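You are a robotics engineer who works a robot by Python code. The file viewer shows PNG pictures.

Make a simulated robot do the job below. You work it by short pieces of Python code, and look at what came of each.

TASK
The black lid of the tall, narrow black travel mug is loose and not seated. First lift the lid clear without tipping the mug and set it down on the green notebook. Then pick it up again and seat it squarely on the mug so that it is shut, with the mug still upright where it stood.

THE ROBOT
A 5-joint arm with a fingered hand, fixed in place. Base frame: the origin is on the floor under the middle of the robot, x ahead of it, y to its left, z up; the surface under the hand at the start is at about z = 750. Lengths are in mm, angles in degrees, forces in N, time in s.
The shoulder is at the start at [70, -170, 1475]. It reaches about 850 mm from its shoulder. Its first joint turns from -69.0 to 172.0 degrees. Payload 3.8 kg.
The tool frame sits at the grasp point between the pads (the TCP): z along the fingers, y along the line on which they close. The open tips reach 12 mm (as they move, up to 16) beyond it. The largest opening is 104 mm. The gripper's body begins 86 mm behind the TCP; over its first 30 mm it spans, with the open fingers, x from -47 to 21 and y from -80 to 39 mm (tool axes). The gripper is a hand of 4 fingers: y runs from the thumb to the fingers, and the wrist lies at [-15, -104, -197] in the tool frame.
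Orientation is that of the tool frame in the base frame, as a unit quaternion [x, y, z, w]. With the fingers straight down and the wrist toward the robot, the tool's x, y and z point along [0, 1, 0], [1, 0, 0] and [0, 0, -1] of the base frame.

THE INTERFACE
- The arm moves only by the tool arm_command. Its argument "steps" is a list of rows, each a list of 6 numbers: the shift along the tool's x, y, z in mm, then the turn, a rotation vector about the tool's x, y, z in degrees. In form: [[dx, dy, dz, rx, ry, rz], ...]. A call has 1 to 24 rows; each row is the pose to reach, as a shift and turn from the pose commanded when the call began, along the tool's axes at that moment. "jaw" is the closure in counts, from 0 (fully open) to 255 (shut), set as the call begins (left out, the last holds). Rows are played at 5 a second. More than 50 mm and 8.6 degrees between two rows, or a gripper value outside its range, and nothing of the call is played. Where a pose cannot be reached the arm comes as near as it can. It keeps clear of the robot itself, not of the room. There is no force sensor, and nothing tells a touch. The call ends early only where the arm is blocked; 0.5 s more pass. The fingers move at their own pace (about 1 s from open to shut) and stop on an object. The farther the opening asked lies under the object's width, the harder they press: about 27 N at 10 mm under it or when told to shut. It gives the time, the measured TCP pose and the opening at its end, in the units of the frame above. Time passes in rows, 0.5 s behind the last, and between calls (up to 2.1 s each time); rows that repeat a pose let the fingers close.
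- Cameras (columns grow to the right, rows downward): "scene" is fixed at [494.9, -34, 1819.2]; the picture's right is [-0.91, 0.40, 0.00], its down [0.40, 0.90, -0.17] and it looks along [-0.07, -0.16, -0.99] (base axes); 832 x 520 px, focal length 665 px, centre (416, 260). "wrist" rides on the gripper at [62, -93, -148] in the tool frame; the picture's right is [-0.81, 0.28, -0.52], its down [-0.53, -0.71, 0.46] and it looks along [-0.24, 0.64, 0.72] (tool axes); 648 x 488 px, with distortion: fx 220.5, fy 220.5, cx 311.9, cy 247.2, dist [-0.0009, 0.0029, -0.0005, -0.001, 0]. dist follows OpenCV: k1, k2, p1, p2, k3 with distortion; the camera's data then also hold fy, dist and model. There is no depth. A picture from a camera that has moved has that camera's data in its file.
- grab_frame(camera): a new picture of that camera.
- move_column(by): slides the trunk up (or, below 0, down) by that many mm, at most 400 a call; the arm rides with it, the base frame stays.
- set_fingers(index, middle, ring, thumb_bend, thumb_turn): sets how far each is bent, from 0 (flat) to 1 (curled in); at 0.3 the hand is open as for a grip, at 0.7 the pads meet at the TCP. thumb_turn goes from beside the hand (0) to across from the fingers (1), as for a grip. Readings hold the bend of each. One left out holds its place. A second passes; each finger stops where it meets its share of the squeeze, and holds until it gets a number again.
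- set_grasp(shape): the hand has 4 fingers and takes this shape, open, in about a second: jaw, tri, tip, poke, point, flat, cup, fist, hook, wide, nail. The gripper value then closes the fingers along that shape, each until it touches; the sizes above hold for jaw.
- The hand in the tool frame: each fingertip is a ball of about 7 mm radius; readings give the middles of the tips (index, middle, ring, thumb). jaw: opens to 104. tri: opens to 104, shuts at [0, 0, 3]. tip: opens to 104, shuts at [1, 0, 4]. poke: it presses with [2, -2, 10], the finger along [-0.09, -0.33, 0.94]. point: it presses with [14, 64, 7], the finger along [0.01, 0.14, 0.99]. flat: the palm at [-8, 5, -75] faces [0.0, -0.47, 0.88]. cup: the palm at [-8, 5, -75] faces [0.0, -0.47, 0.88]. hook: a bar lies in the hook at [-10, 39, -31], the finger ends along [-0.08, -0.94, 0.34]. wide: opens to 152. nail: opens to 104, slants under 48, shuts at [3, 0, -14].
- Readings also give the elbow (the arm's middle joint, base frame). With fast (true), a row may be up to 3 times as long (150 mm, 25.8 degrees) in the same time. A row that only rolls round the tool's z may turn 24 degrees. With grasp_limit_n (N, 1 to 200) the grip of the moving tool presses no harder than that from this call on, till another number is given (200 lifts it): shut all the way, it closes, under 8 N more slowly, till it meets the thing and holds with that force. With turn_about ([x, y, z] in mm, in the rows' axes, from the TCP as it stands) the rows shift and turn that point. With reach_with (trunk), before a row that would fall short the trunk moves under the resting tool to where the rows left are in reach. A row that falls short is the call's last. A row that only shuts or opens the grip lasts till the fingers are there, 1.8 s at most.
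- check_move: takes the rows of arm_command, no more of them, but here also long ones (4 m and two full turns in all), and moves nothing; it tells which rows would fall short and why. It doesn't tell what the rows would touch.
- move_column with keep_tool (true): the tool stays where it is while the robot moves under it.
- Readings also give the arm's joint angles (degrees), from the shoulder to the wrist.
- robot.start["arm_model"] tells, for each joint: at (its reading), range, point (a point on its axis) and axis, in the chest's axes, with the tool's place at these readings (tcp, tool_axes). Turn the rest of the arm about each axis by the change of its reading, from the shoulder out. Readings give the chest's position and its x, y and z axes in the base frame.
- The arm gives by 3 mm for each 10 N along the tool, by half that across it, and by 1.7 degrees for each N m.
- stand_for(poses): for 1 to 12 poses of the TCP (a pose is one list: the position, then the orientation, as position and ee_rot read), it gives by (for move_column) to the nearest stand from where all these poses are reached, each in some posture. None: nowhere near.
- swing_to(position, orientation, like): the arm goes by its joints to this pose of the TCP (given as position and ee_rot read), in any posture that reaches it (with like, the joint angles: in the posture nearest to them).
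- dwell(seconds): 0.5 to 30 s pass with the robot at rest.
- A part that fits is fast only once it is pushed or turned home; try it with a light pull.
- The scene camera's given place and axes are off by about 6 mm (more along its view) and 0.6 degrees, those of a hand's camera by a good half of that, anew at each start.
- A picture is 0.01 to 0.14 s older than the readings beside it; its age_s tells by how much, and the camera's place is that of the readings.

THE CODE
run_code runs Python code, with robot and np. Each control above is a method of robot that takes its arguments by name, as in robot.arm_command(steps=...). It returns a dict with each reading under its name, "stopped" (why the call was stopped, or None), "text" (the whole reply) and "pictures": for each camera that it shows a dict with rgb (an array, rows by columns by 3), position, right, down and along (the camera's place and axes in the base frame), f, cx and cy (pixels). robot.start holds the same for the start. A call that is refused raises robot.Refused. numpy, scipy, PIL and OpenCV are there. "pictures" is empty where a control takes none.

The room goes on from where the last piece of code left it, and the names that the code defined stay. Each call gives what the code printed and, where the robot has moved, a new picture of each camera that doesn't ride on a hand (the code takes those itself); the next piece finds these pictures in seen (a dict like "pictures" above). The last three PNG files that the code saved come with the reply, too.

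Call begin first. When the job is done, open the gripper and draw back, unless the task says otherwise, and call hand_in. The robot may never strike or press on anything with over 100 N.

Request:
begin()

```text
The code runs in /workdir/runs/start0.
t: 0.0
position: [410.8, -281.4, 1136.6]
ee_rot: [0.707, 0.708, 0.0, 0.0]
opening: 103.5
shape: jaw
bend: [0.3, 0.3, 0.3, 0.3, 0.97]
fingertips: [[6.5, 58.1, 3.0], [-11.4, 58.5, 4.0], [-27.8, 59.3, 0.0], [0.7, -59.0, 2.0]]
joint angles: [-53.0, 129.0, 0.0, 133.8, 0.0, -43.8, 129.0]
elbow: [255.8, -434.7, 1580.2]
trunk travel left (down, up): [-928.0, 12.0]
chest position: [0.8, -0.5, 1474.6]
chest axes: [[1.0, 0.0, 0.0], [0.0, 1.0, 0.0002], [0.0, -0.0002, 1.0]]
at 0 s; pictures: scene
```

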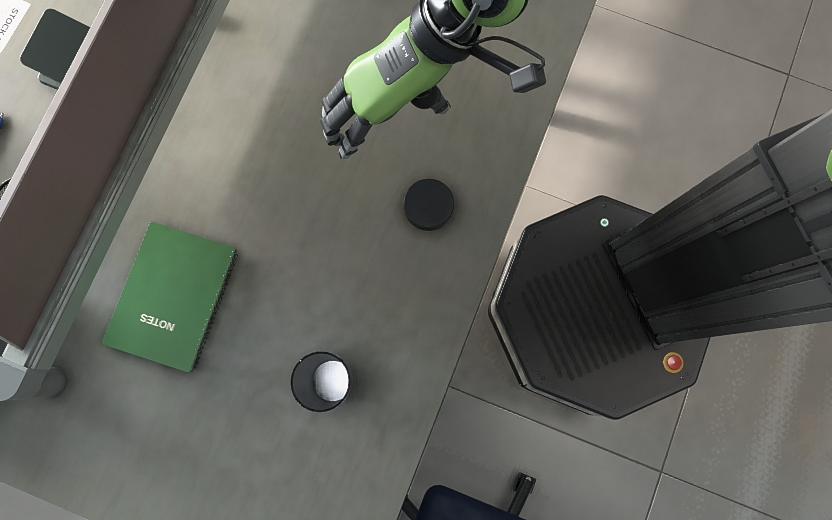

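```python
import numpy as np, cv2
from PIL import Image
s=robot.start
for k,v in s.items():
    if k!='pictures': print(k,':',v)
for k,v in s['pictures'].items():
    print(k,{a:b for a,b in v.items() if a!='rgb'})
r=robot.grab_frame(camera='wrist')
print(r['text'])
p=r['pictures']['wrist']
print({a:b for a,b in p.items() if a!='rgb'})
Image.fromarray(p['rgb']).resize((1296,976),Image.LANCZOS).save('w0.png')
im=Image.fromarray(s['pictures']['scene']['rgb'])
im.crop((280,130,520,440)).resize((960,1240),Image.LANCZOS).save('s0.png')
```

```text
stopped : None
text : t: 0.0
position: [410.8, -281.4, 1136.6]
ee_rot: [0.707, 0.708, 0.0, 0.0]
opening: 103.5
shape: jaw
bend: [0.3, 0.3, 0.3, 0.3, 0.97]
fingertips: [[6.5, 58.1, 3.0], [-11.4, 58.5, 4.0], [-27.8, 59.3, 0.0], [0.7, -59.0, 2.0]]
joint angles: [-53.0, 129.0, 0.0, 133.8, 0.0, -43.8, 129.0]
elbow: [255.8, -434.7, 1580.2]
trunk travel left (down, up): [-928.0, 12.0]
chest position: [0.8, -0.5, 1474.6]
chest axes: [[1.0, 0.0, 0.0], [0.0, 1.0, 0.0002], [0.0, -0.0002, 1.0]]
t : 0.0
position : [410.8, -281.4, 1136.6]
ee_rot : [0.707, 0.708, 0.0, 0.0]
opening : 103.5
shape : jaw
bend : [0.3, 0.3, 0.3, 0.3, 0.97]
fingertips : [[6.5, 58.1, 3.0], [-11.4, 58.5, 4.0], [-27.8, 59.3, 0.0], [0.7, -59.0, 2.0]]
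joint angles : [-53.0, 129.0, 0.0, 133.8, 0.0, -43.8, 129.0]
elbow : [255.8, -434.7, 1580.2]
trunk travel left (down, up) : [-928.0, 12.0]
chest position : [0.8, -0.5, 1474.6]
chest axes : [[1.0, 0.0, 0.0], [0.0, 1.0, 0.0002], [0.0, -0.0002, 1.0]]
arm_model : {'at': [-52.99, 128.98, 0.0, 133.78, 0.0, -43.78, 128.98], 'range': [[-66.0, 170.0], [-23.0, 147.0], [0.0, 0.0], [2.0, 144.0], [0.0, 0.0], [-115.0, 115.0], [-172.0, 172.0]], 'point': [[69.9, -100.1, 0.1], [69.9, -169.2, 0.1], [121.1, -248.4, 38.7], [258.3, -433.1, 105.1], [289.3, -401.0, 20.7], [306.1, -297.4, -140.9], [339.2, -297.4, -184.9]], 'axis': [[0.0, -1.0, 0.0002], [-0.6019, 0.0002, 0.7985], [0.0, 0.0, 0.0], [0.6207, 0.6292, 0.4678], [0.0, 0.0, 0.0], [0.6207, 0.6292, 0.4678], [0.6019, -0.0001, -0.7986]], 'slides': [False, False, False, False, False, False, False], 'tcp': [410.6, -282.4, -338.2], 'tool_axes': [[0.0, 1.0, -0.0002], [1.0, 0.0, 0.0001], [0.0001, -0.0002, -1.0]]}
scene {'position': array([ 494.9,  -34. , 1819.2]), 'right': array([-0.9146,  0.4044,  0.    ]), 'down': array([ 0.3985,  0.9012, -0.1704]), 'along': array([-0.0689, -0.1558, -0.9854]), 'f': 665.4, 'cx': 416.0, 'cy': 260.0, 'age_s': 0.11}
wrist {'position': array([ 317.4, -220.5, 1284.3]), 'right': array([ 0.2741, -0.8099,  0.5186]), 'down': array([-0.7136, -0.5328, -0.455 ]), 'along': array([ 0.6449, -0.2453, -0.724 ]), 'f': 220.5, 'cx': 311.9, 'cy': 247.2, 'fy': 220.5, 'dist': array([-0.0009,  0.0029, -0.0005, -0.001 ,  0.    ]), 'model': 'radial', 'age_s': 0.034}
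taken
{'position': array([ 317.4, -220.5, 1284.3]), 'right': array([ 0.2741, -0.8099,  0.5186]), 'down': array([-0.7136, -0.5328, -0.455 ]), 'along': array([ 0.6449, -0.2453, -0.724 ]), 'f': 220.5, 'cx': 311.9, 'cy': 247.2, 'fy': 220.5, 'dist': array([-0.0009,  0.0029, -0.0005, -0.001 ,  0.    ]), 'model': 'radial', 'age_s': 0.034}
at 0 s; pictures: w0.png, s0.png
```

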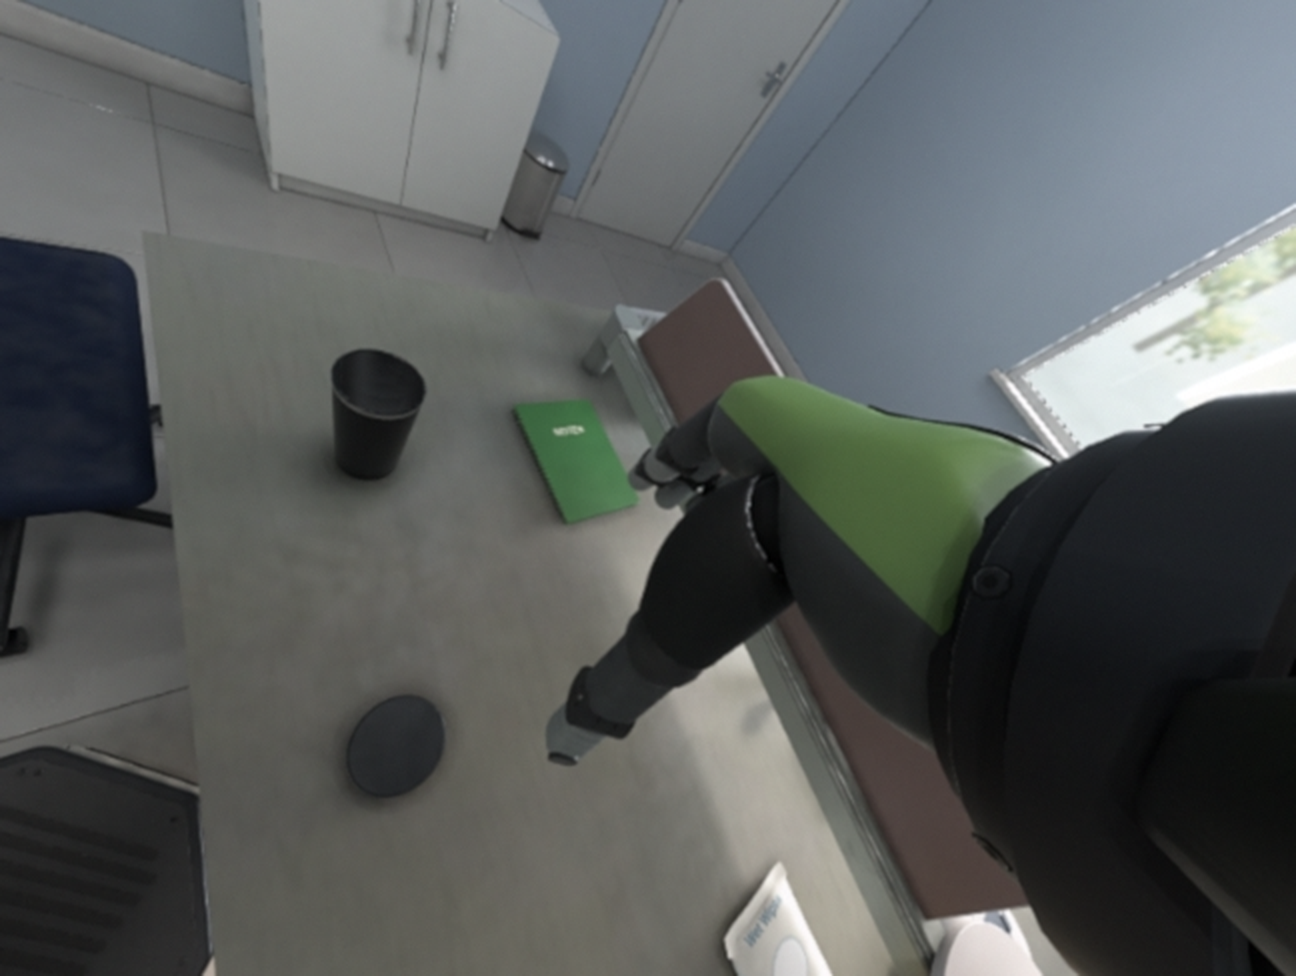

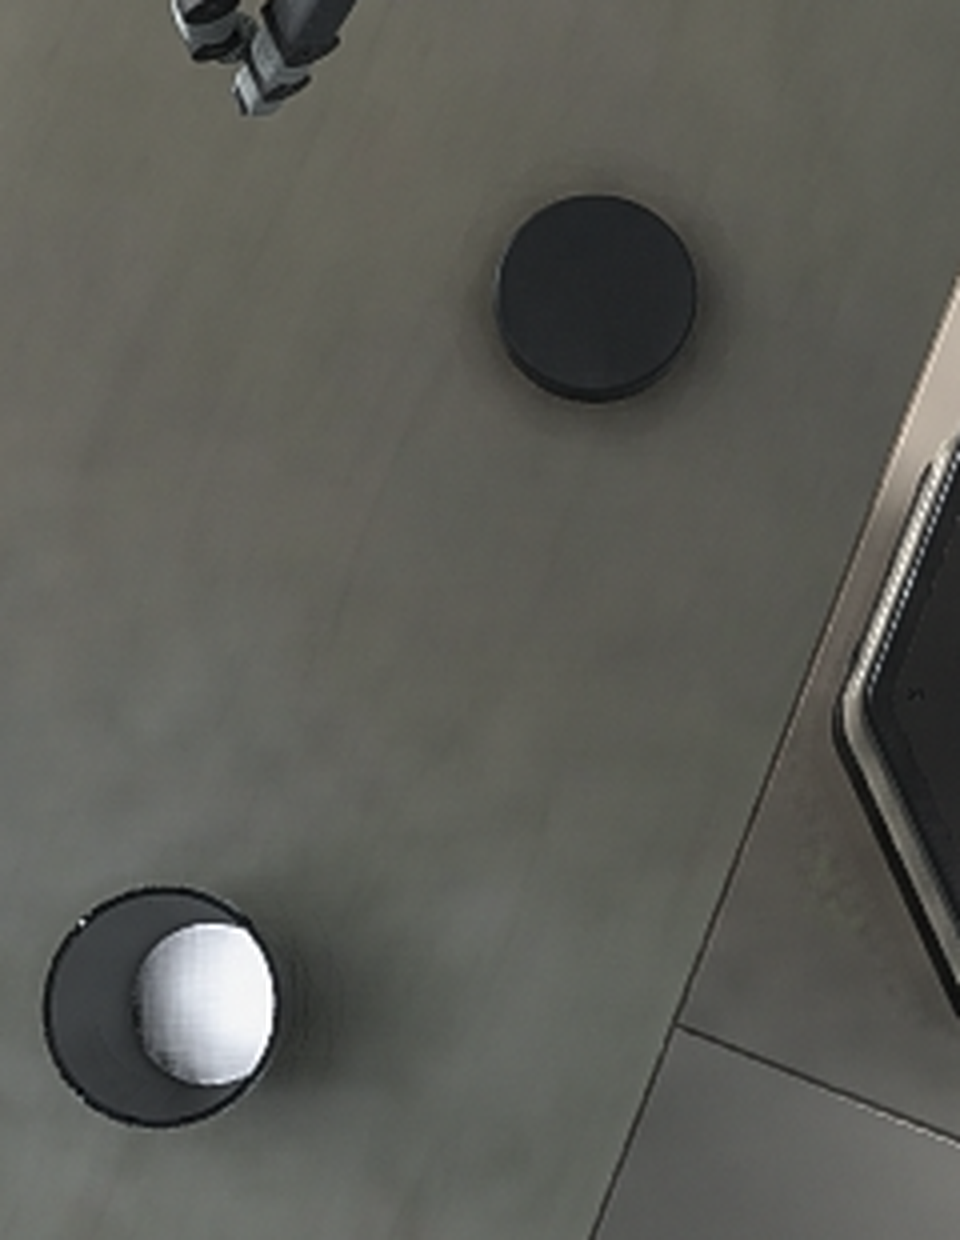

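```python
from scipy.spatial.transform import Rotation as Rot
from scipy.optimize import least_squares
def ray(p,u,v):
    if 'dist' in p:
        K=np.array([[p['f'],0,p['cx']],[0,p['fy'],p['cy']],[0,0,1]])
        x,y=cv2.undistortPoints(np.array([[[u,v]]],float),K,np.array(p['dist']))[0,0]
    else:
        x,y=(u-p['cx'])/p['f'],(v-p['cy'])/p['f']
    d=p['right']*x+p['down']*y+p['along']
    return np.array(p['position']),d/np.linalg.norm(d)
def onz(p,u,v,z):
    o,d=ray(p,u,v); return o+d*(z-o[2])/d[2]
def proj(p,X):
    X=np.atleast_2d(X)-p['position']
    x=X@p['right']/(X@p['along']); y=X@p['down']/(X@p['along'])
    if 'dist' in p:
        k1,k2,p1,p2,k3=p['dist']; r2=x*x+y*y
        rad=1+k1*r2+k2*r2**2+k3*r2**3
        x,y=x*rad+2*p1*x*y+p2*(r2+2*x*x), y*rad+p1*(r2+2*y*y)+2*p2*x*y
    return np.c_[p['cx']+p['f']*x,p['cy']+p.get('fy',p['f'])*y]
def tri(rs):
    A=np.zeros((3,3));b=np.zeros(3)
    for o,d in rs:
        M=np.eye(3)-np.outer(d,d);A+=M;b+=M@o
    X=np.linalg.solve(A,b)
    return X,[round(float(np.linalg.norm(np.cross(X-o,d))),1) for o,d in rs]
S0=s['pictures']['scene'];W0=p
print('lid',tri([ray(S0,429,203),ray(W0,197.5,372.5)]))
print('cup rim',tri([ray(S0,320.5,381.5),ray(W0,189,191)]))
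for a,b in [((103,343),(295,200)),((191,372),(257,203)),((237,250),(283,260)),((150,223),(318,251))]:
    print('nb',tri([ray(S0,*a),ray(W0,*b)]))
for z in (750,900,950): print(z,onz(S0,429,203,z),onz(S0,404.5,203,z)-onz(S0,454,203,z))
print(onz(S0,450,388,750),onz(S0,527,187,750))
```

```text
lid (array([ 360.58211629, -277.83370972,  754.85655519]), [3.4, 3.4])
cup rim (array([615.42776292, -75.06862519, 891.8527426 ]), [4.7, 4.7])
nb (array([ 925.31066382, -276.76752086,  763.60507468]), [2.2, 2.2])
nb (array([ 815.71463418, -179.18404452,  758.05215814]), [2.3, 2.3])
nb (array([ 678.0923884 , -330.32910933,  765.15233316]), [1.9, 1.9])
nb (array([ 795.21312358, -431.57630653,  750.34405229]), [4.7, 4.7])
750 [ 361.74023924 -281.91359801  750.        ] [ 7.49344304e+01 -3.31330458e+01  2.27373675e-13]
900 [ 380.4214627  -247.13335138  900.        ] [ 64.42174374 -28.4847509    0.        ]
950 [ 386.64853718 -235.53993583  950.        ] [ 60.91751486 -26.93531928   0.        ]
[453.97118286   6.13882008 750.        ] [ 201.59385087 -241.05712879  750.        ]
at 0 s; pictures: none, as the robot has not moved
```

```python
AM=s['arm_model']
q0=np.array(AM['at']);PT=np.array(AM['point']);AX=np.array(AM['axis']);RG=np.array(AM['range'])
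TA=np.array(AM['tool_axes']).T
JI=[0,1,3,5,6]
def fk(q,cz=1474.6,allp=False):
    R=np.eye(3);t=np.zeros(3);pts=[]
    for i in JI:
        pts.append(R@PT[i]+t)
        Ri=Rot.from_rotvec(AX[i]/np.linalg.norm(AX[i])*np.radians(q[i]-q0[i])).as_matrix()
        ti=PT[i]-Ri@PT[i]
        t=R@ti+t;R=R@Ri
    off=np.array([0.8,-0.5,cz])
    P=R@np.array(AM['tcp'])+t+off
    if allp: return P,R@TA,np.array(pts)+off
    return P,R@TA
def q7(x): return np.array([x[0],x[1],0,x[2],0,x[3],x[4]])
def ik(P,R,qinit=None,cz0=1474.6,n=1,seed=0):
    rng=np.random.default_rng(seed)
    lo=np.r_[RG[JI,0],546];hi=np.r_[RG[JI,1],1486]
    sols=[]
    for k in range(n):
        x0=np.r_[(q0 if qinit is None else np.array(qinit))[JI],cz0] if k==0 else rng.uniform(lo,hi)
        x0=np.clip(x0,lo+1e-3,hi-1e-3)
        def f(x):
            p_,R_=fk(q7(x),x[5])
            return np.r_[p_-P,Rot.from_matrix(R_@R.T).as_rotvec()*300]
        r=least_squares(f,x0,bounds=(lo,hi))
        e=np.linalg.norm(r.fun)
        if n==1: return r.x,e
        if e<1 and not any(np.linalg.norm(r.x-a)<3 for a in sols): sols.append(r.x)
    return sols
def Rdown(yaw):
    # tool y (thumb->fingers) points along yaw angle from base x
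    c,s_=np.cos(np.radians(yaw)),np.sin(np.radians(yaw))
    y=np.array([c,s_,0]);z=np.array([0,0,-1.]);x=np.cross(y,z)
    return np.c_[x,y,z]
np.set_printoptions(precision=1,suppress=True,linewidth=160)
print(fk(q0))
for name,P in [('lid',[361,-280,765]),('nb',[805,-305,780]),('mug',[615,-75,900])]:
    for yaw in (-60,-30,0,30,60,90):
        print(name,yaw,ik(np.array(P,float),Rdown(yaw),n=12))
```

```text
(array([ 411.4, -282.9, 1136.4]), array([[ 0.,  1.,  0.],
       [ 1.,  0., -0.],
       [-0.,  0., -1.]]))
lid -60 []
lid -30 [array([ -18.3,   26.8,  135.7,  -87.5,   45.4, 1173.7])]
lid 0 [array([ -53. ,  115. ,  140.9,  -50.9,  115. , 1111.8])]
lid 30 [array([ -51.5,  106.5,  129.3,  -21. ,   82.6, 1139.4])]
lid 60 [array([ -53.2,  114.5,  118.8,    6.1,   64.9, 1139.2])]
lid 90 [array([ -55.6,  126.8,  110.4,   28.3,   48.7, 1123.4]), array([  1.7, 143. ,  92.5,  88.9,  91. , 668. ])]
nb -60 []
nb -30 []
nb 0 []
nb 30 []
nb 60 []
nb 90 []
mug -60 []
mug -30 []
mug 0 []
mug 30 []
mug 60 []
mug 90 []
at 0 s; pictures: none, as the robot has not moved
```

```python
CP=np.array([62,-93,-148.]);
R0=Rot.from_quat(s['ee_rot']).as_matrix()
CR=R0.T@np.c_[W0['right'],W0['down'],W0['along']]
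print(CR.round(3).tolist(), R0.T@(W0['position']-np.array(s['position'])))
def cam_of(P,R):
    C=R@CR
    return dict(position=P+R@CP,right=C[:,0],down=C[:,1],along=C[:,2],f=220.5,fy=220.5,cx=311.9,cy=247.2,dist=W0['dist'])
for q in ([-53,129,0,133.8,0,-43.8,129],[-53,129,0,100,0,-43.8,129],[-53,110,0,100,0,-60,129],[-53,100,0,110,0,-60,100],[-30,70,0,110,0,-70,90],[-30,70,0,110,0,-70,60],[-30,70,0,110,0,-70,120]):
    P,R,pts=fk(np.array(q,float),allp=True);c=cam_of(P,R)
    print(q,P,'z',R[:,2].round(2).tolist(),'cam',c['position'],c['along'].round(2).tolist(),'elb',pts[2])
# partition
for a,b in [((50,380),(298,183)),((0,343),(320,172))]:
    print(tri([ray(S0,*a),ray(W0,*b)]))
print('wipes',onz(W0,390,460,760))
for uv in [(72,116),(290,155),(105,480),(450,440),(380,310)]: print(uv,onz(W0,*uv,750))
```

```text
[[-0.81, -0.532, -0.246], [0.273, -0.714, 0.645], [-0.519, 0.455, 0.724]] [  61.   -93.3 -147.7]
[-53, 129, 0, 133.8, 0, -43.8, 129] [ 411.3 -282.8 1136.4] z [-0.0, -0.0, -1.0] cam [ 318.3 -220.8 1284.4] [0.64, -0.25, -0.72] elb [ 259.2 -433.5 1579.7]
[-53, 129, 0, 100, 0, -43.8, 129] [ 578.1 -502.8 1211.1] z [0.3, -0.4, -0.87] cam [ 470.5 -370.6 1284.1] [0.72, -0.63, -0.3] elb [ 259.2 -433.5 1579.7]
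[-53, 110, 0, 100, 0, -60, 129] [ 474.5 -614.4 1176.1] z [0.23, -0.51, -0.83] cam [ 419.7 -448.3 1237.7] [0.44, -0.87, -0.22] elb [ 181.3 -488.7 1521. ]
[-53, 100, 0, 110, 0, -60, 100] [ 394.3 -565.5 1107. ] z [0.0, -0.53, -0.85] cam [ 334.9 -406.7 1182.2] [0.49, -0.8, -0.35] elb [ 135.6 -504.1 1486.6]
[-30, 70, 0, 110, 0, -70, 90] [ 378.5 -561.5 1089.1] z [0.06, -0.37, -0.93] cam [ 359.2 -403.7 1184.7] [0.26, -0.87, -0.42] elb [  38.3 -488.8 1359.4]
[-30, 70, 0, 110, 0, -70, 60] [ 362.  -572.4 1090.7] z [-0.14, -0.58, -0.8] cam [ 326.5 -403.9 1159.5] [0.37, -0.87, -0.34] elb [  38.3 -488.8 1359.4]
[-30, 70, 0, 110, 0, -70, 120] [ 396.3 -556.3 1096.1] z [0.33, -0.22, -0.92] cam [ 378.5 -417.9 1218.3] [0.19, -0.83, -0.53] elb [  38.3 -488.8 1359.4]
(array([1022.1, -256.3,  758.8]), [2.8, 2.8])
(array([1018. , -304.2,  860.2]), [11.6, 11.6])
wipes [ 346.1 -781.2  760. ]
(72, 116) [722.9 275.4 750. ]
(290, 155) [1153.5 -168.   750. ]
(105, 480) [ 204.3 -237.   750. ]
(450, 440) [  446.7 -1038.    750. ]
(380, 310) [ 722.9 -719.7  750. ]
at 0 s; pictures: none, as the robot has not moved
```

```python
def quat(R): return Rot.from_matrix(R).as_quat().tolist()
ST={}
def upd(r,show=True):
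    ST['P']=np.array(r['position'],float);ST['R']=Rot.from_quat(r['ee_rot']).as_matrix();ST['q']=np.array(r['joint angles']);ST['cz']=r['chest position'][2];ST['r']=r
    if show: print('t',r['t'],'P',r['position'],'rot',r['ee_rot'],'open',r['opening'],'q',r['joint angles'],'cz',ST['cz'],'stopped',r['stopped'])
    return r
PICS={}
def wrist(name,scale=2,save=True):
    p=robot.grab_frame(camera='wrist')['pictures']['wrist'];PICS[name]=p
    if save: Image.fromarray(p['rgb']).resize((648*scale,488*scale),Image.LANCZOS).save(name+'.png')
    return p
q=np.array([-53,105,0,115,0,-55,115.]);P,R=fk(q);print(P)
r=upd(robot.swing_to(position=P.tolist(),orientation=quat(R),like=q.tolist()))
print(r['text'])
W1=wrist('w1')
```

```text
[ 423.1 -497.3 1108.9]
t 1.6 P [423.4, -497.6, 1109.5] rot [0.831, 0.53, -0.039, 0.164] open 103.5 q [-53.1, 105.1, 0.0, 114.8, 0.0, -54.7, 114.9] cz 1474.6 stopped None
t: 1.6
position: [423.4, -497.6, 1109.5]
ee_rot: [0.831, 0.53, -0.039, 0.164]
opening: 103.5
shape: jaw
bend: [0.3, 0.3, 0.3, 0.3, 0.97]
fingertips: [[6.5, 58.1, 3.0], [-11.4, 58.5, 4.0], [-27.8, 59.3, 0.0], [0.7, -59.0, 2.0]]
joint angles: [-53.1, 105.1, 0.0, 114.8, 0.0, -54.7, 114.9]
elbow: [157.5, -496.8, 1506.1]
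trunk travel left (down, up): [-928.0, 12.0]
chest position: [1.0, -0.3, 1474.6]
chest axes: [[1.0, 0.0, -0.0002], [0.0, 1.0, 0.0001], [0.0002, -0.0001, 1.0]]
at 2 s; pictures: scene, w1.png
```

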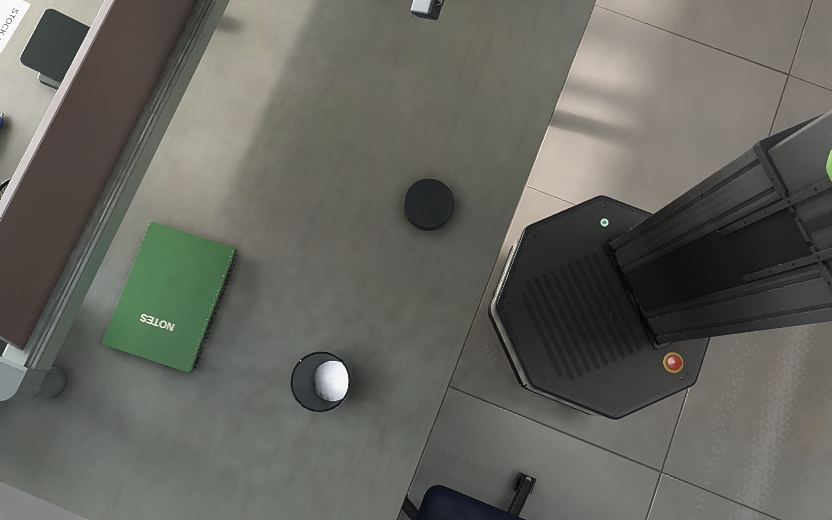

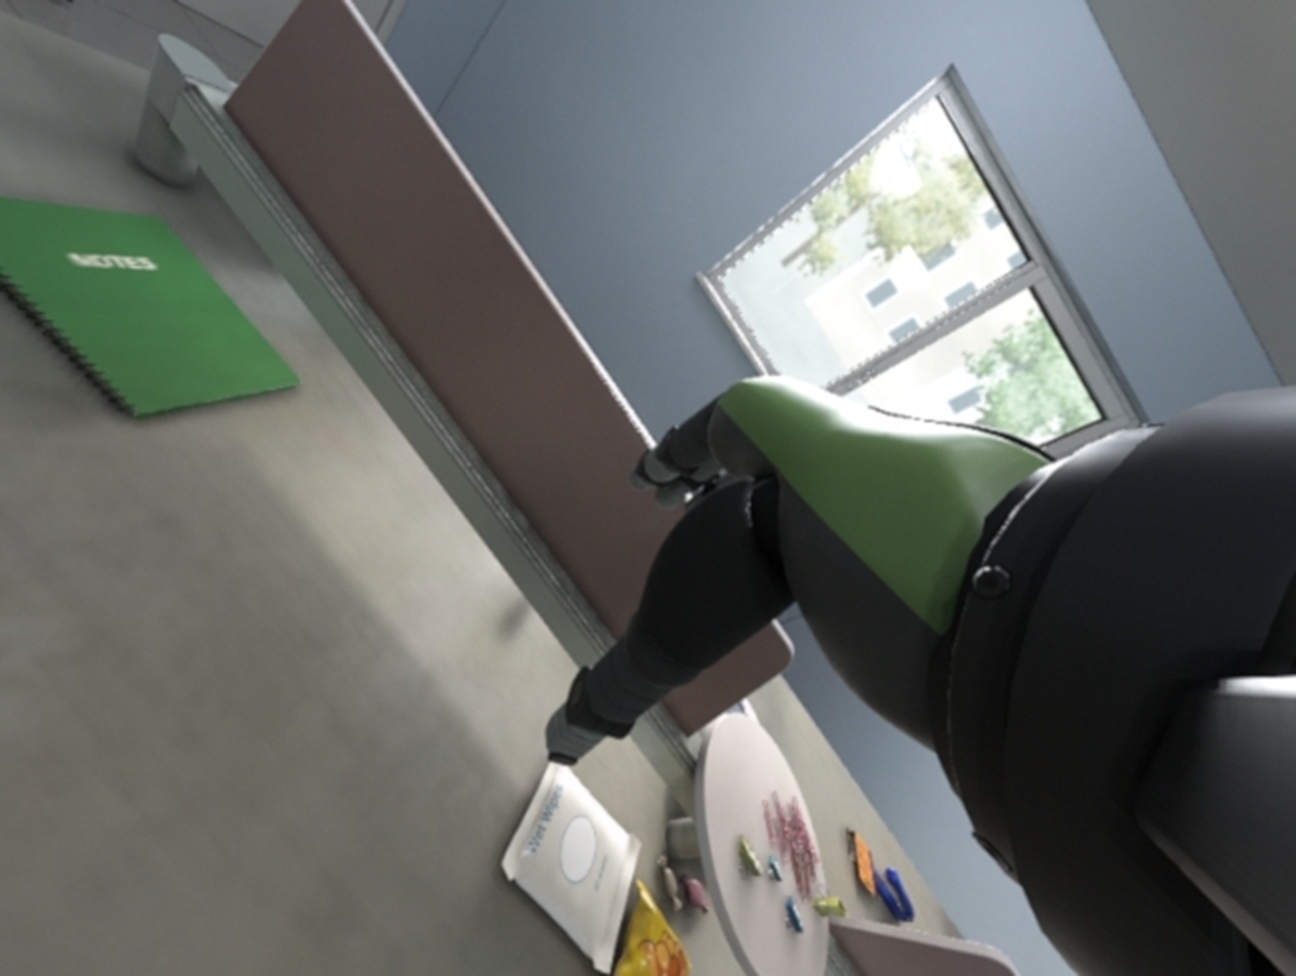

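```python
import time
# analytic reach: sample via fast IK
WT=R0.T@(PT[5]-np.array(AM['tcp']));print('wrist pt in tool',WT, 'roll axis',(R0.T@AX[6]).round(3).tolist(), R0.T@(PT[6]-np.array(AM['tcp'])))
def Rt(yaw,ax=0,ay=0): return Rdown(yaw)@Rot.from_rotvec(np.radians([ax,ay,0])).as_matrix()
t=time.time()
for name,P in [('nb',[750,-320,780]),('mug',[615,-75,900])]:
    for yaw in (-40,-20,-10,0,10,20,40):
        out=robot.stand_for(poses=[list(P)+quat(Rt(yaw))])
        print(name,yaw,out.get('text'),ik(np.array(P,float),Rt(yaw),n=4))
print(time.time()-t)
```

```text
wrist pt in tool [ -14.9 -104.5 -197.3] roll axis [-0.001, 0.602, 0.799] [ -14.9  -71.4 -153.3]
nb -40 by: None []
nb -20 by: -500.0 [array([  57.8,   12.8,   38.5,  -60.5,   11.3, 1123.7]), array([ 65.5,  13.7,  50. , -79.4,   9.4, 989.7])]
nb -10 by: None [array([101.1,  13.7,  17.1, -81.1,  -4.4, 777.7])]
nb 0 by: None []
nb 10 by: None []
nb 20 by: None []
nb 40 by: None []
mug -40 by: None []
mug -20 by: None []
mug -10 by: None []
mug 0 by: None []
mug 10 by: 0.0 []
mug 20 by: None []
mug 40 by: None []
9.058141708374023
at 2 s; pictures: scene
```

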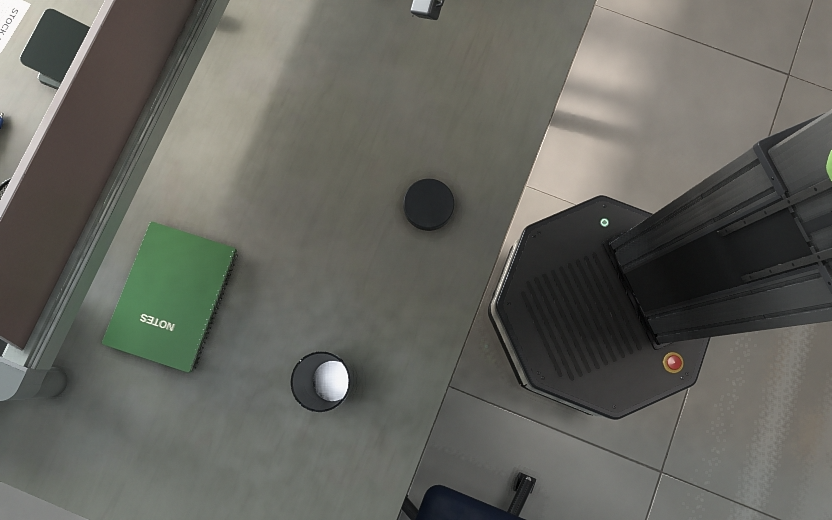

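```python
def yaw_of(R): return np.degrees(np.arctan2(R[1,1],R[0,1]))
def ik5(P,cz,up=np.array([0,0,-1.]),qinit=None,n=1,seed=0,off=np.zeros(3)):
    # up: base +z expressed in the tool frame; off: tool-frame point placed at P
    rng=np.random.default_rng(seed);lo=RG[JI,0];hi=RG[JI,1];sols=[]
    for k in range(n):
        x0=(np.array(qinit)[JI] if qinit is not None else np.array([20,10,90,-70,10.])) if k==0 else rng.uniform(lo,hi)
        x0=np.clip(x0,lo+1e-3,hi-1e-3)
        def f(x):
            p_,R_=fk(q7(x),cz); return np.r_[p_+R_@off-P,(R_@up-[0,0,1])*300]
        r=least_squares(f,x0,bounds=(lo,hi));e=np.linalg.norm(r.fun)
        if n==1: return q7(r.x),e
        if e<0.5 and not any(np.linalg.norm(q7(r.x)-a)<3 for a in sols): sols.append(q7(r.x))
    return sols
for name,P in [('lid',[361,-280,765]),('nb',[760,-320,780]),('mug',[615,-75,900])]:
    for cz in (1000,1100,1150,1200,1250,1300,1350,1400,1470):
        so=ik5(np.array(P,float),cz,n=6)
        print(name,cz,[(a[JI].round(0).tolist(),round(yaw_of(fk(a,cz)[1]),1),fk(a,cz,True)[2][2].round(0).tolist()) for a in so])
```

```text
lid 1000 []
lid 1100 []
lid 1150 [([-16.0, 27.0, 139.0, -95.0, 47.0], np.float64(-32.8), [18.0, -325.0, 851.0])]
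lid 1200 [([-20.0, 26.0, 132.0, -80.0, 43.0], np.float64(-27.0), [-8.0, -319.0, 904.0])]
lid 1250 [([-23.0, 24.0, 123.0, -68.0, 38.0], np.float64(-22.3), [-22.0, -306.0, 951.0])]
lid 1300 [([-23.0, 21.0, 113.0, -57.0, 33.0], np.float64(-19.0), [-24.0, -290.0, 996.0])]
lid 1350 [([-21.0, 18.0, 102.0, -46.0, 28.0], np.float64(-16.7), [-18.0, -274.0, 1038.0])]
lid 1400 [([-18.0, 15.0, 90.0, -36.0, 25.0], np.float64(-15.2), [-3.0, -259.0, 1080.0])]
lid 1470 [([-11.0, 12.0, 68.0, -21.0, 20.0], np.float64(-13.9), [34.0, -242.0, 1139.0])]
nb 1000 [([67.0, 13.0, 44.0, -75.0, 9.0], np.float64(-19.2), [387.0, -248.0, 900.0])]
nb 1100 [([62.0, 13.0, 35.0, -61.0, 10.0], np.float64(-19.3), [377.0, -245.0, 970.0])]
nb 1150 [([65.0, 12.0, 19.0, -47.0, 9.0], np.float64(-18.2), [383.0, -242.0, 1036.0])]
nb 1200 []
nb 1250 []
nb 1300 []
nb 1350 []
nb 1400 []
nb 1470 []
mug 1000 []
mug 1100 [([45.0, -9.0, 99.0, -108.0, -11.0], np.float64(15.4), [329.0, -115.0, 884.0])]
mug 1150 [([39.0, -9.0, 98.0, -101.0, -12.0], np.float64(15.4), [305.0, -115.0, 908.0])]
mug 1200 [([34.0, -9.0, 96.0, -94.0, -12.0], np.float64(15.1), [282.0, -117.0, 938.0])]
mug 1250 [([29.0, -9.0, 93.0, -86.0, -13.0], np.float64(14.5), [261.0, -118.0, 972.0])]
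mug 1300 [([26.0, -8.0, 87.0, -77.0, -12.0], np.float64(13.7), [245.0, -121.0, 1012.0])]
mug 1350 [([24.0, -8.0, 80.0, -68.0, -12.0], np.float64(12.8), [235.0, -123.0, 1055.0])]
mug 1400 [([23.0, -7.0, 71.0, -58.0, -11.0], np.float64(11.9), [231.0, -126.0, 1103.0])]
mug 1470 [([26.0, -7.0, 54.0, -43.0, -10.0], np.float64(10.7), [243.0, -131.0, 1178.0])]
at 2 s; pictures: none, as the robot has not moved
```

```python
qt,e=ik5(np.array([590,-140,1050.]),1474.6);print(qt,e)
for a in np.linspace(0,1,9):
    P,R,pts=fk(ST['q']*(1-a)+qt*a,allp=True);print(P,pts[2],pts[3])
P,R=fk(qt)
r=upd(robot.swing_to(position=P.tolist(),orientation=quat(R),like=qt.tolist()))
W2=wrist('w2')
print(fk(ST['q'],ST['cz'])[0])
```

```text
[ 19.8  -1.6   0.   92.9   0.  -75.7  -2.5] 7.499999954439426e-06
[ 423.2 -497.8 1108.4] [ 159.2 -497.5 1504.2] [ 302.  -408.8 1274.1]
[ 412.9 -541.2 1115.7] [  99.3 -509.1 1461.7] [ 294.6 -430.2 1269.8]
[ 399.1 -562.1 1102.6] [  56.  -502.3 1402. ] [ 291.  -437.9 1254.2]
[ 392.9 -556.1 1073. ] [  35.1 -477.7 1333.1] [ 297.  -430.1 1231.2]
[ 402.9 -521.  1036.1] [  38.7 -436.4 1264.9] [ 316.1 -405.7 1207.1]
[ 432.6 -457.7 1004. ] [  65.  -380.7 1207.1] [ 349.  -364.8 1189.6]
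[ 479.7 -369.3  989.6] [ 108.6 -313.6 1168.1] [ 392.9 -308.5 1186.6]
[ 536.2 -261.2 1003.1] [ 161.2 -238.7 1153.5] [ 441.6 -239.  1204.6]
[ 590. -140. 1050.] [ 213.3 -160.2 1165.3] [ 486.2 -159.7 1247.3]
t 6.1 P [590.1, -139.5, 1049.4] rot [0.692, 0.722, 0.001, 0.0] open 103.5 q [19.8, -1.6, 0.0, 92.8, 0.0, -75.6, -2.5] cz 1474.1 stopped None
[ 590.5 -140.2 1049.2]
at 6 s; pictures: scene, w2.png
```

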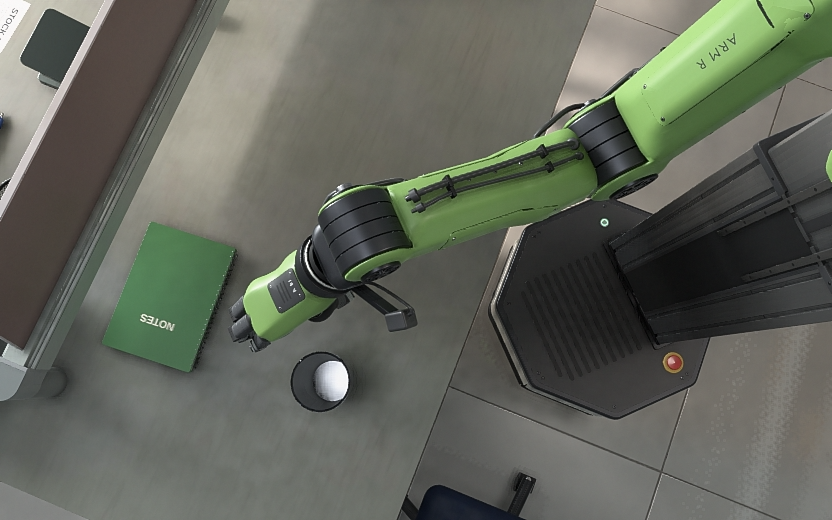

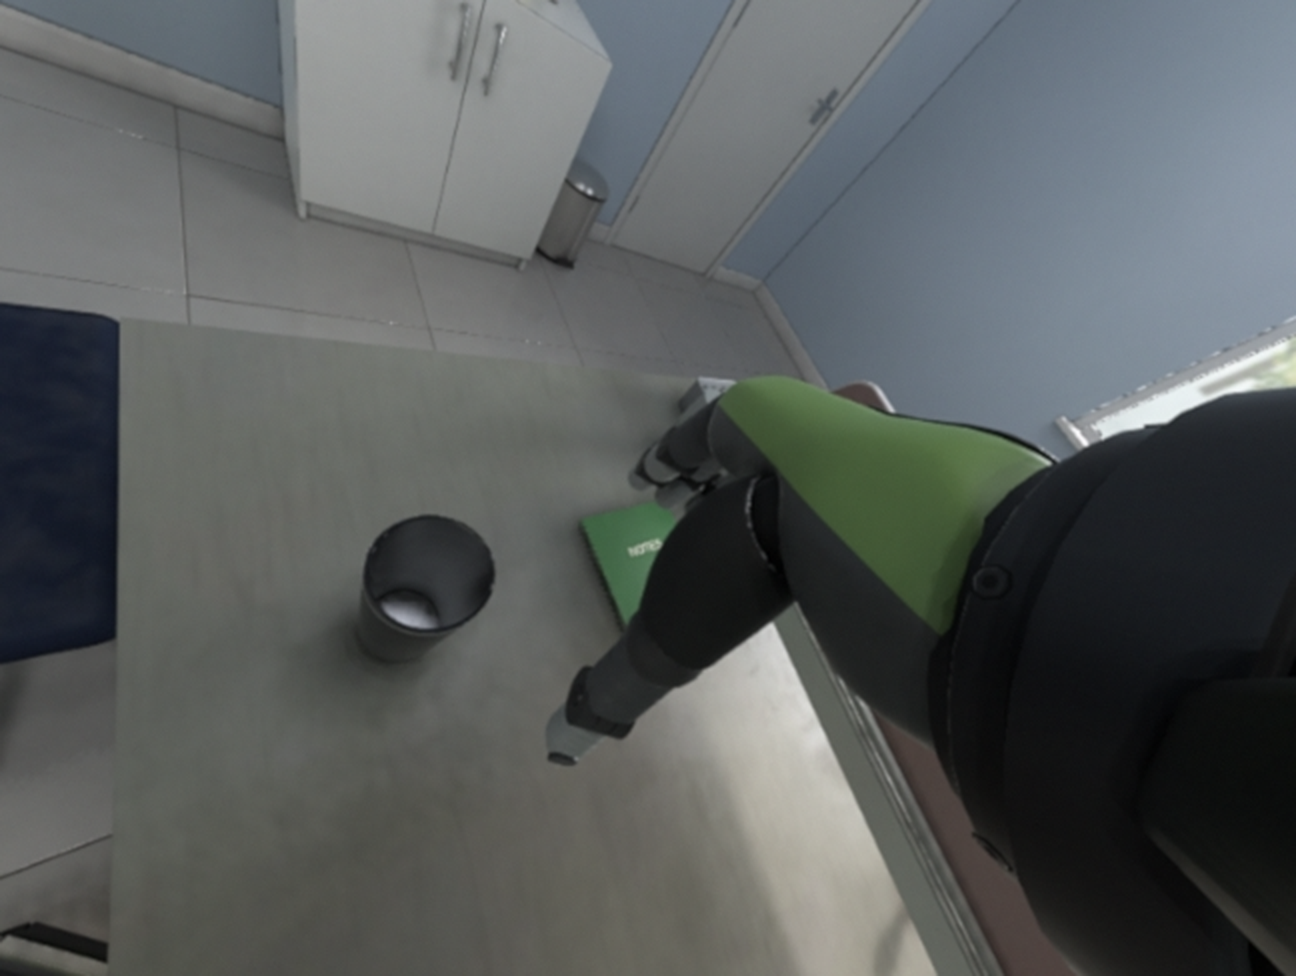

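```python
UP=np.array([0,0,-1.])
def rows_for(poses,P0,R0_):
    rows=[]
    for P,R in poses:
        rows.append(np.r_[R0_.T@(P-P0),np.degrees(Rot.from_matrix(R0_.T@R).as_rotvec())].round(3).tolist())
    return rows
CMD={}
def goto(P,step=25,up=None,hold=1,show=True,base=None,**kw):
    up=UP if up is None else up
    P=np.array(P,float)
    P0,R0_=(CMD['P'],CMD['R']) if CMD else (ST['P'],ST['R'])
    n=max(1,int(np.ceil(np.linalg.norm(P-P0)/step)));assert n+hold<=24,n
    q=ST['q'];poses=[]
    for k in range(1,n+1):
        Pk=P0+(P-P0)*k/n
        q,e=ik5(Pk,ST['cz'],up=up,qinit=q);assert e<0.5,(Pk,e)
        poses.append((Pk,fk(q,ST['cz'])[1]))
    poses+=[poses[-1]]*hold
    r=upd(robot.arm_command(steps=rows_for(poses,P0,R0_),**kw),show)
    CMD['P'],CMD['R']=poses[-1]
    if r['stopped']: print(r['text']);CMD.clear()
    return r
r=goto([600,-90,960]);print(r['text']);W3=wrist('w3')
goto([540,-150,950]);W4=wrist('w4')
goto([660,-130,1000]);W5=wrist('w5')
```

```text
t 7.7 P [600.8, -92.3, 959.1] rot [0.645, 0.764, -0.001, -0.002] open 103.5 q [20.8, -5.9, 0.0, 72.6, 0.0, -57.1, -9.3] cz 1474.1 stopped None
t: 7.7
position: [600.8, -92.3, 959.1]
ee_rot: [0.645, 0.764, -0.001, -0.002]
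opening: 103.5
shape: jaw
bend: [0.3, 0.3, 0.3, 0.3, 0.97]
fingertips: [[6.5, 58.1, 3.0], [-11.4, 58.5, 4.0], [-27.8, 59.3, 0.0], [0.7, -59.0, 2.0]]
joint angles: [20.8, -5.9, 0.0, 72.6, 0.0, -57.1, -9.3]
elbow: [216.5, -132.7, 1169.0]
joints allow a turn about the tool's z of: [0.0, 0.0]
trunk travel left (down, up): [-928.0, 12.0]
chest position: [0.1, -0.0, 1474.1]
chest axes: [[1.0, 0.0, 0.0], [0.0, 1.0, 0.0002], [0.0, -0.0002, 1.0]]
t 9.0 P [539.7, -150.9, 950.2] rot [0.701, 0.713, -0.001, 0.002] open 103.5 q [8.6, -0.4, 0.0, 88.2, 0.0, -59.7, -1.1] cz 1474.1 stopped None
t 10.5 P [660.1, -131.7, 999.9] rot [0.686, 0.728, -0.002, -0.001] open 103.5 q [31.3, -2.0, 0.0, 64.2, 0.0, -58.7, -2.9] cz 1474.3 stopped None
at 11 s; pictures: scene, w3.png, w4.png, w5.png
```

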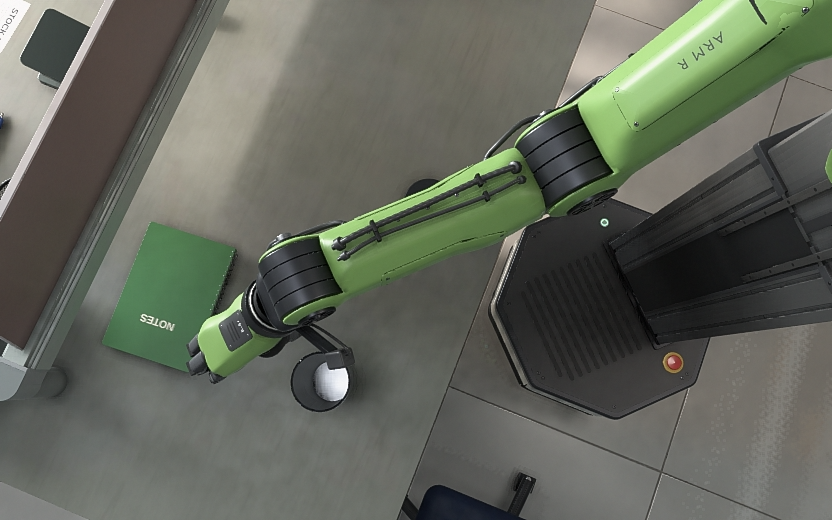

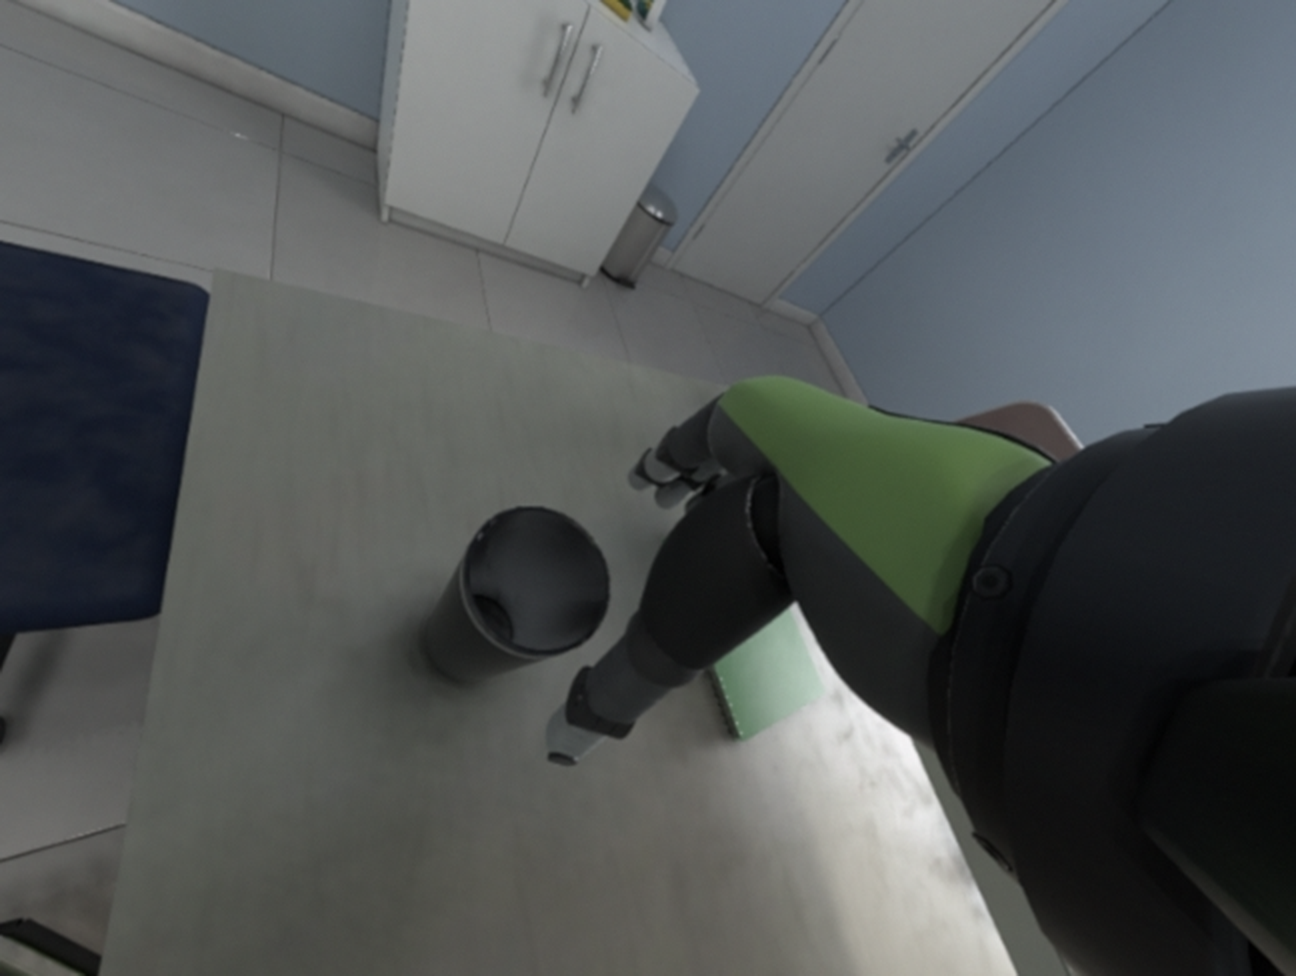

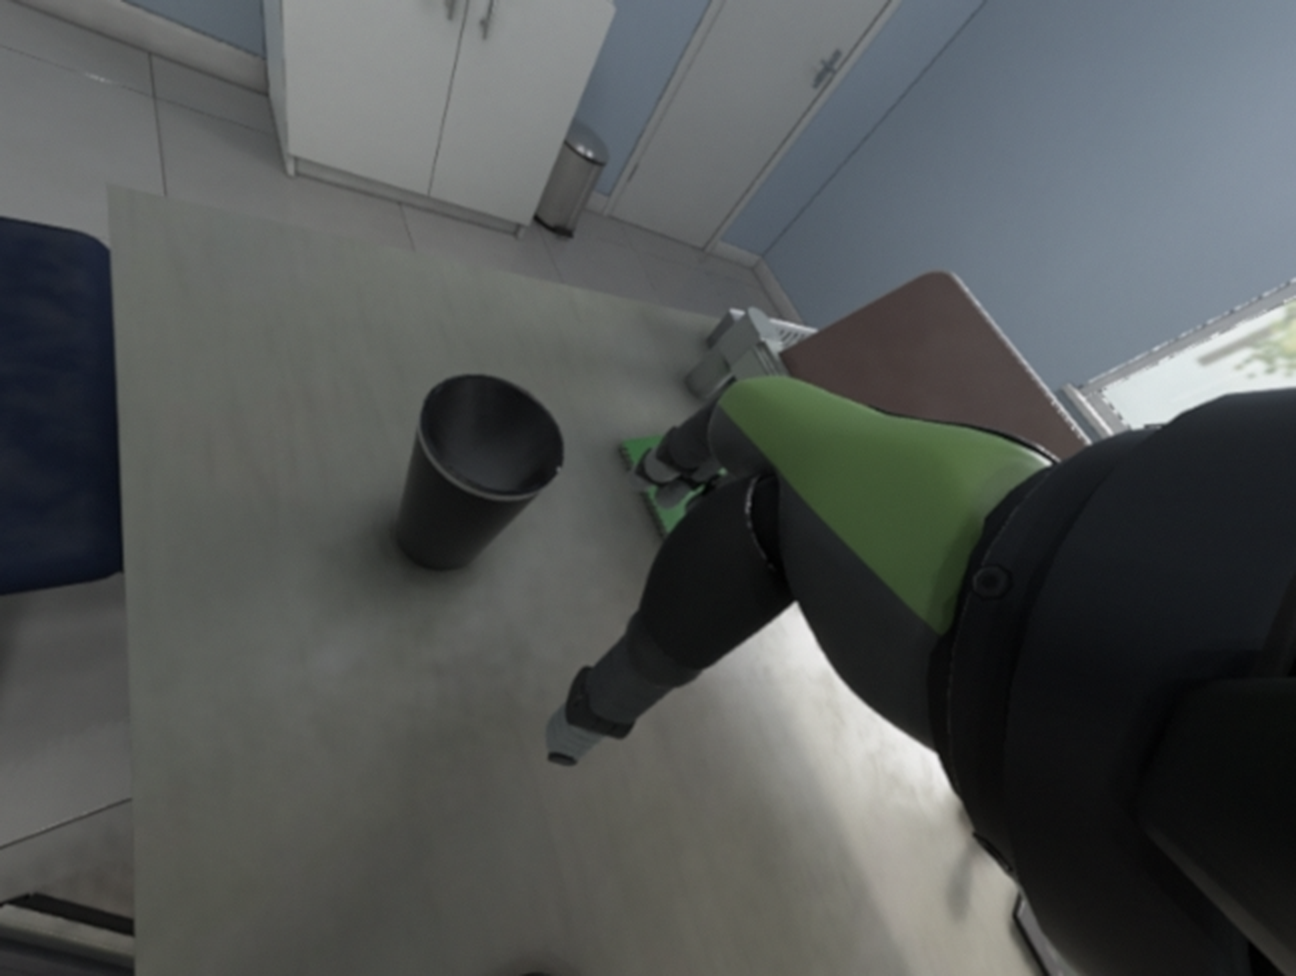

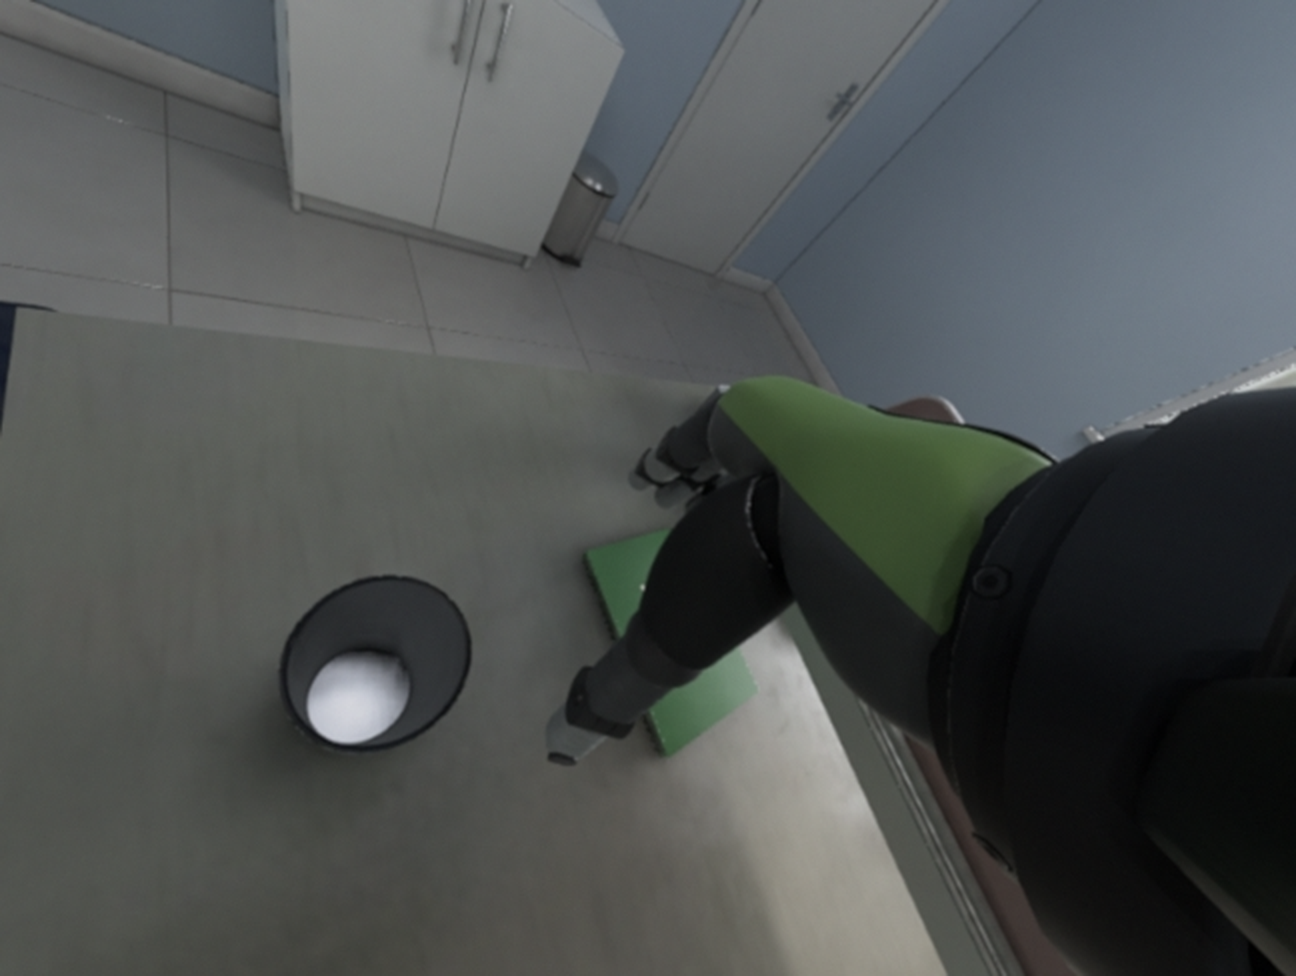

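```python
from scipy.ndimage import map_coordinates, gaussian_filter
PICS['w0']=W0;PICS['s0']=S0
def circ(c,r,n=90,a0=0,a1=360):
    t=np.radians(np.linspace(a0,a1,n,endpoint=False));return np.c_[c[0]+r*np.cos(t),c[1]+r*np.sin(t),np.full(n,c[2])]
def gray(p): return p['rgb'].astype(float).mean(2)
def edges(p,X,w=3,thr=6,sign=1):
    uv=proj(p,X);g=gaussian_filter(gray(p),0.5)
    tg=np.roll(uv,-1,0)-np.roll(uv,1,0);nr=np.c_[tg[:,1],-tg[:,0]];nr/=np.linalg.norm(nr,axis=1)[:,None]
    if ((uv-uv.mean(0))*nr).sum()<0: nr=-nr
    ds=np.arange(-w,w+.01,0.1);out=[]
    for i in range(len(uv)):
        pts=uv[i]+ds[:,None]*nr[i]
        pr=map_coordinates(g,[pts[:,1],pts[:,0]],order=3,prefilter=False,mode='nearest')
        gr=np.gradient(pr,0.1)*sign;j=gr.argmax()
        if gr[j]>thr and 0<j<len(ds)-1: out.append((i,*pts[j],gr[j]))
    return np.array(out)
def crop_overlay(p,curves,pts=None,pad=25,sc=6,gain=1.6,box=None):
    if box is None:
        uv=np.vstack([proj(p,X) for X in curves]);x0,y0=np.floor(uv.min(0)-pad).astype(int);x1,y1=np.ceil(uv.max(0)+pad).astype(int)
    else: x0,y0,x1,y1=box
    im=np.array(Image.fromarray(p['rgb']).crop((x0,y0,x1,y1)).resize(((x1-x0)*sc,(y1-y0)*sc),Image.BICUBIC))
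    im=np.clip(255*(im/255.)**(1/gain),0,255).astype(np.uint8).copy()
    cols=[(255,0,0),(0,255,255),(255,255,0),(255,0,255)]
    for k,X in enumerate(curves):
        for u,v in proj(p,X): cv2.circle(im,(int(round((u-x0+.5)*sc-.5)),int(round((v-y0+.5)*sc-.5))),1,cols[k%4],-1)
    if pts is not None:
        for u,v in pts: cv2.circle(im,(int(round((u-x0+.5)*sc-.5)),int(round((v-y0+.5)*sc-.5))),1,(0,255,0),-1)
    return im
def tile(ims,name,cols=3):
    h=max(i.shape[0] for i in ims);w=max(i.shape[1] for i in ims);rows=(len(ims)+cols-1)//cols
    T=np.zeros((h*rows,w*min(cols,len(ims)),3),np.uint8)
    for k,i in enumerate(ims): T[k//cols*h:k//cols*h+i.shape[0],k%cols*w:k%cols*w+i.shape[1]]=i
    Image.fromarray(T).save(name)
print(tri([ray(W2,214.5,287),ray(W3,267,290),ray(W4,245,218),ray(W5,188,331),ray(W0,189,191)]))
c=tri([ray(W2,214.5,287),ray(W3,267,290),ray(W4,245,218),ray(W5,188,331),ray(W0,189,191)])[0];rr=42
names=['w0','w2','w3','w4','w5']
for it,w in enumerate([5,3,2,1.5]):
    E={}
    for n in names:
        X=circ(c,rr);e=edges(PICS[n],X,w=w,thr=4)
        # keep the side where the rim is the silhouette
        d=(PICS[n]['position']-c);out=(X-c)/rr
        keep=(out@d)/d[2]<0.08
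        E[n]=e[keep[e[:,0].astype(int)]][:,1:3]
    def f(x):
        res=[]
        for n in names:
            for u,v in E[n]:
                Q=onz(PICS[n],u,v,x[2]);res.append(np.hypot(*(Q[:2]-x[:2]))-x[3])
        return np.array(res)
    o=least_squares(f,np.r_[c,rr],loss='soft_l1',f_scale=0.7);c,rr=o.x[:3],o.x[3];print(o.x,np.std(o.fun),[len(E[n]) for n in names])
MUG=o.x.copy()
tile([crop_overlay(PICS[n],[circ(c,rr,40),circ([c[0],c[1],750],32,40)],E.get(n),pad=10,sc=4) for n in names+['s0']],'fit.png')
```

```text
(array([611.7, -70.2, 891.3]), [2.0, 0.7, 2.0, 0.7, 1.5])
[615.6 -71.3 892.6  41.1] 1.133899749925291 [48, 51, 49, 48, 57]
[615.5 -71.3 892.5  41.2] 1.131842503263312 [48, 51, 49, 48, 57]
[615.5 -71.3 892.5  41.2] 1.0976133217272988 [48, 51, 49, 44, 57]
[615.8 -71.5 891.9  41.1] 0.9689509218034675 [48, 51, 49, 31, 57]
at 11 s; pictures: fit.png
```

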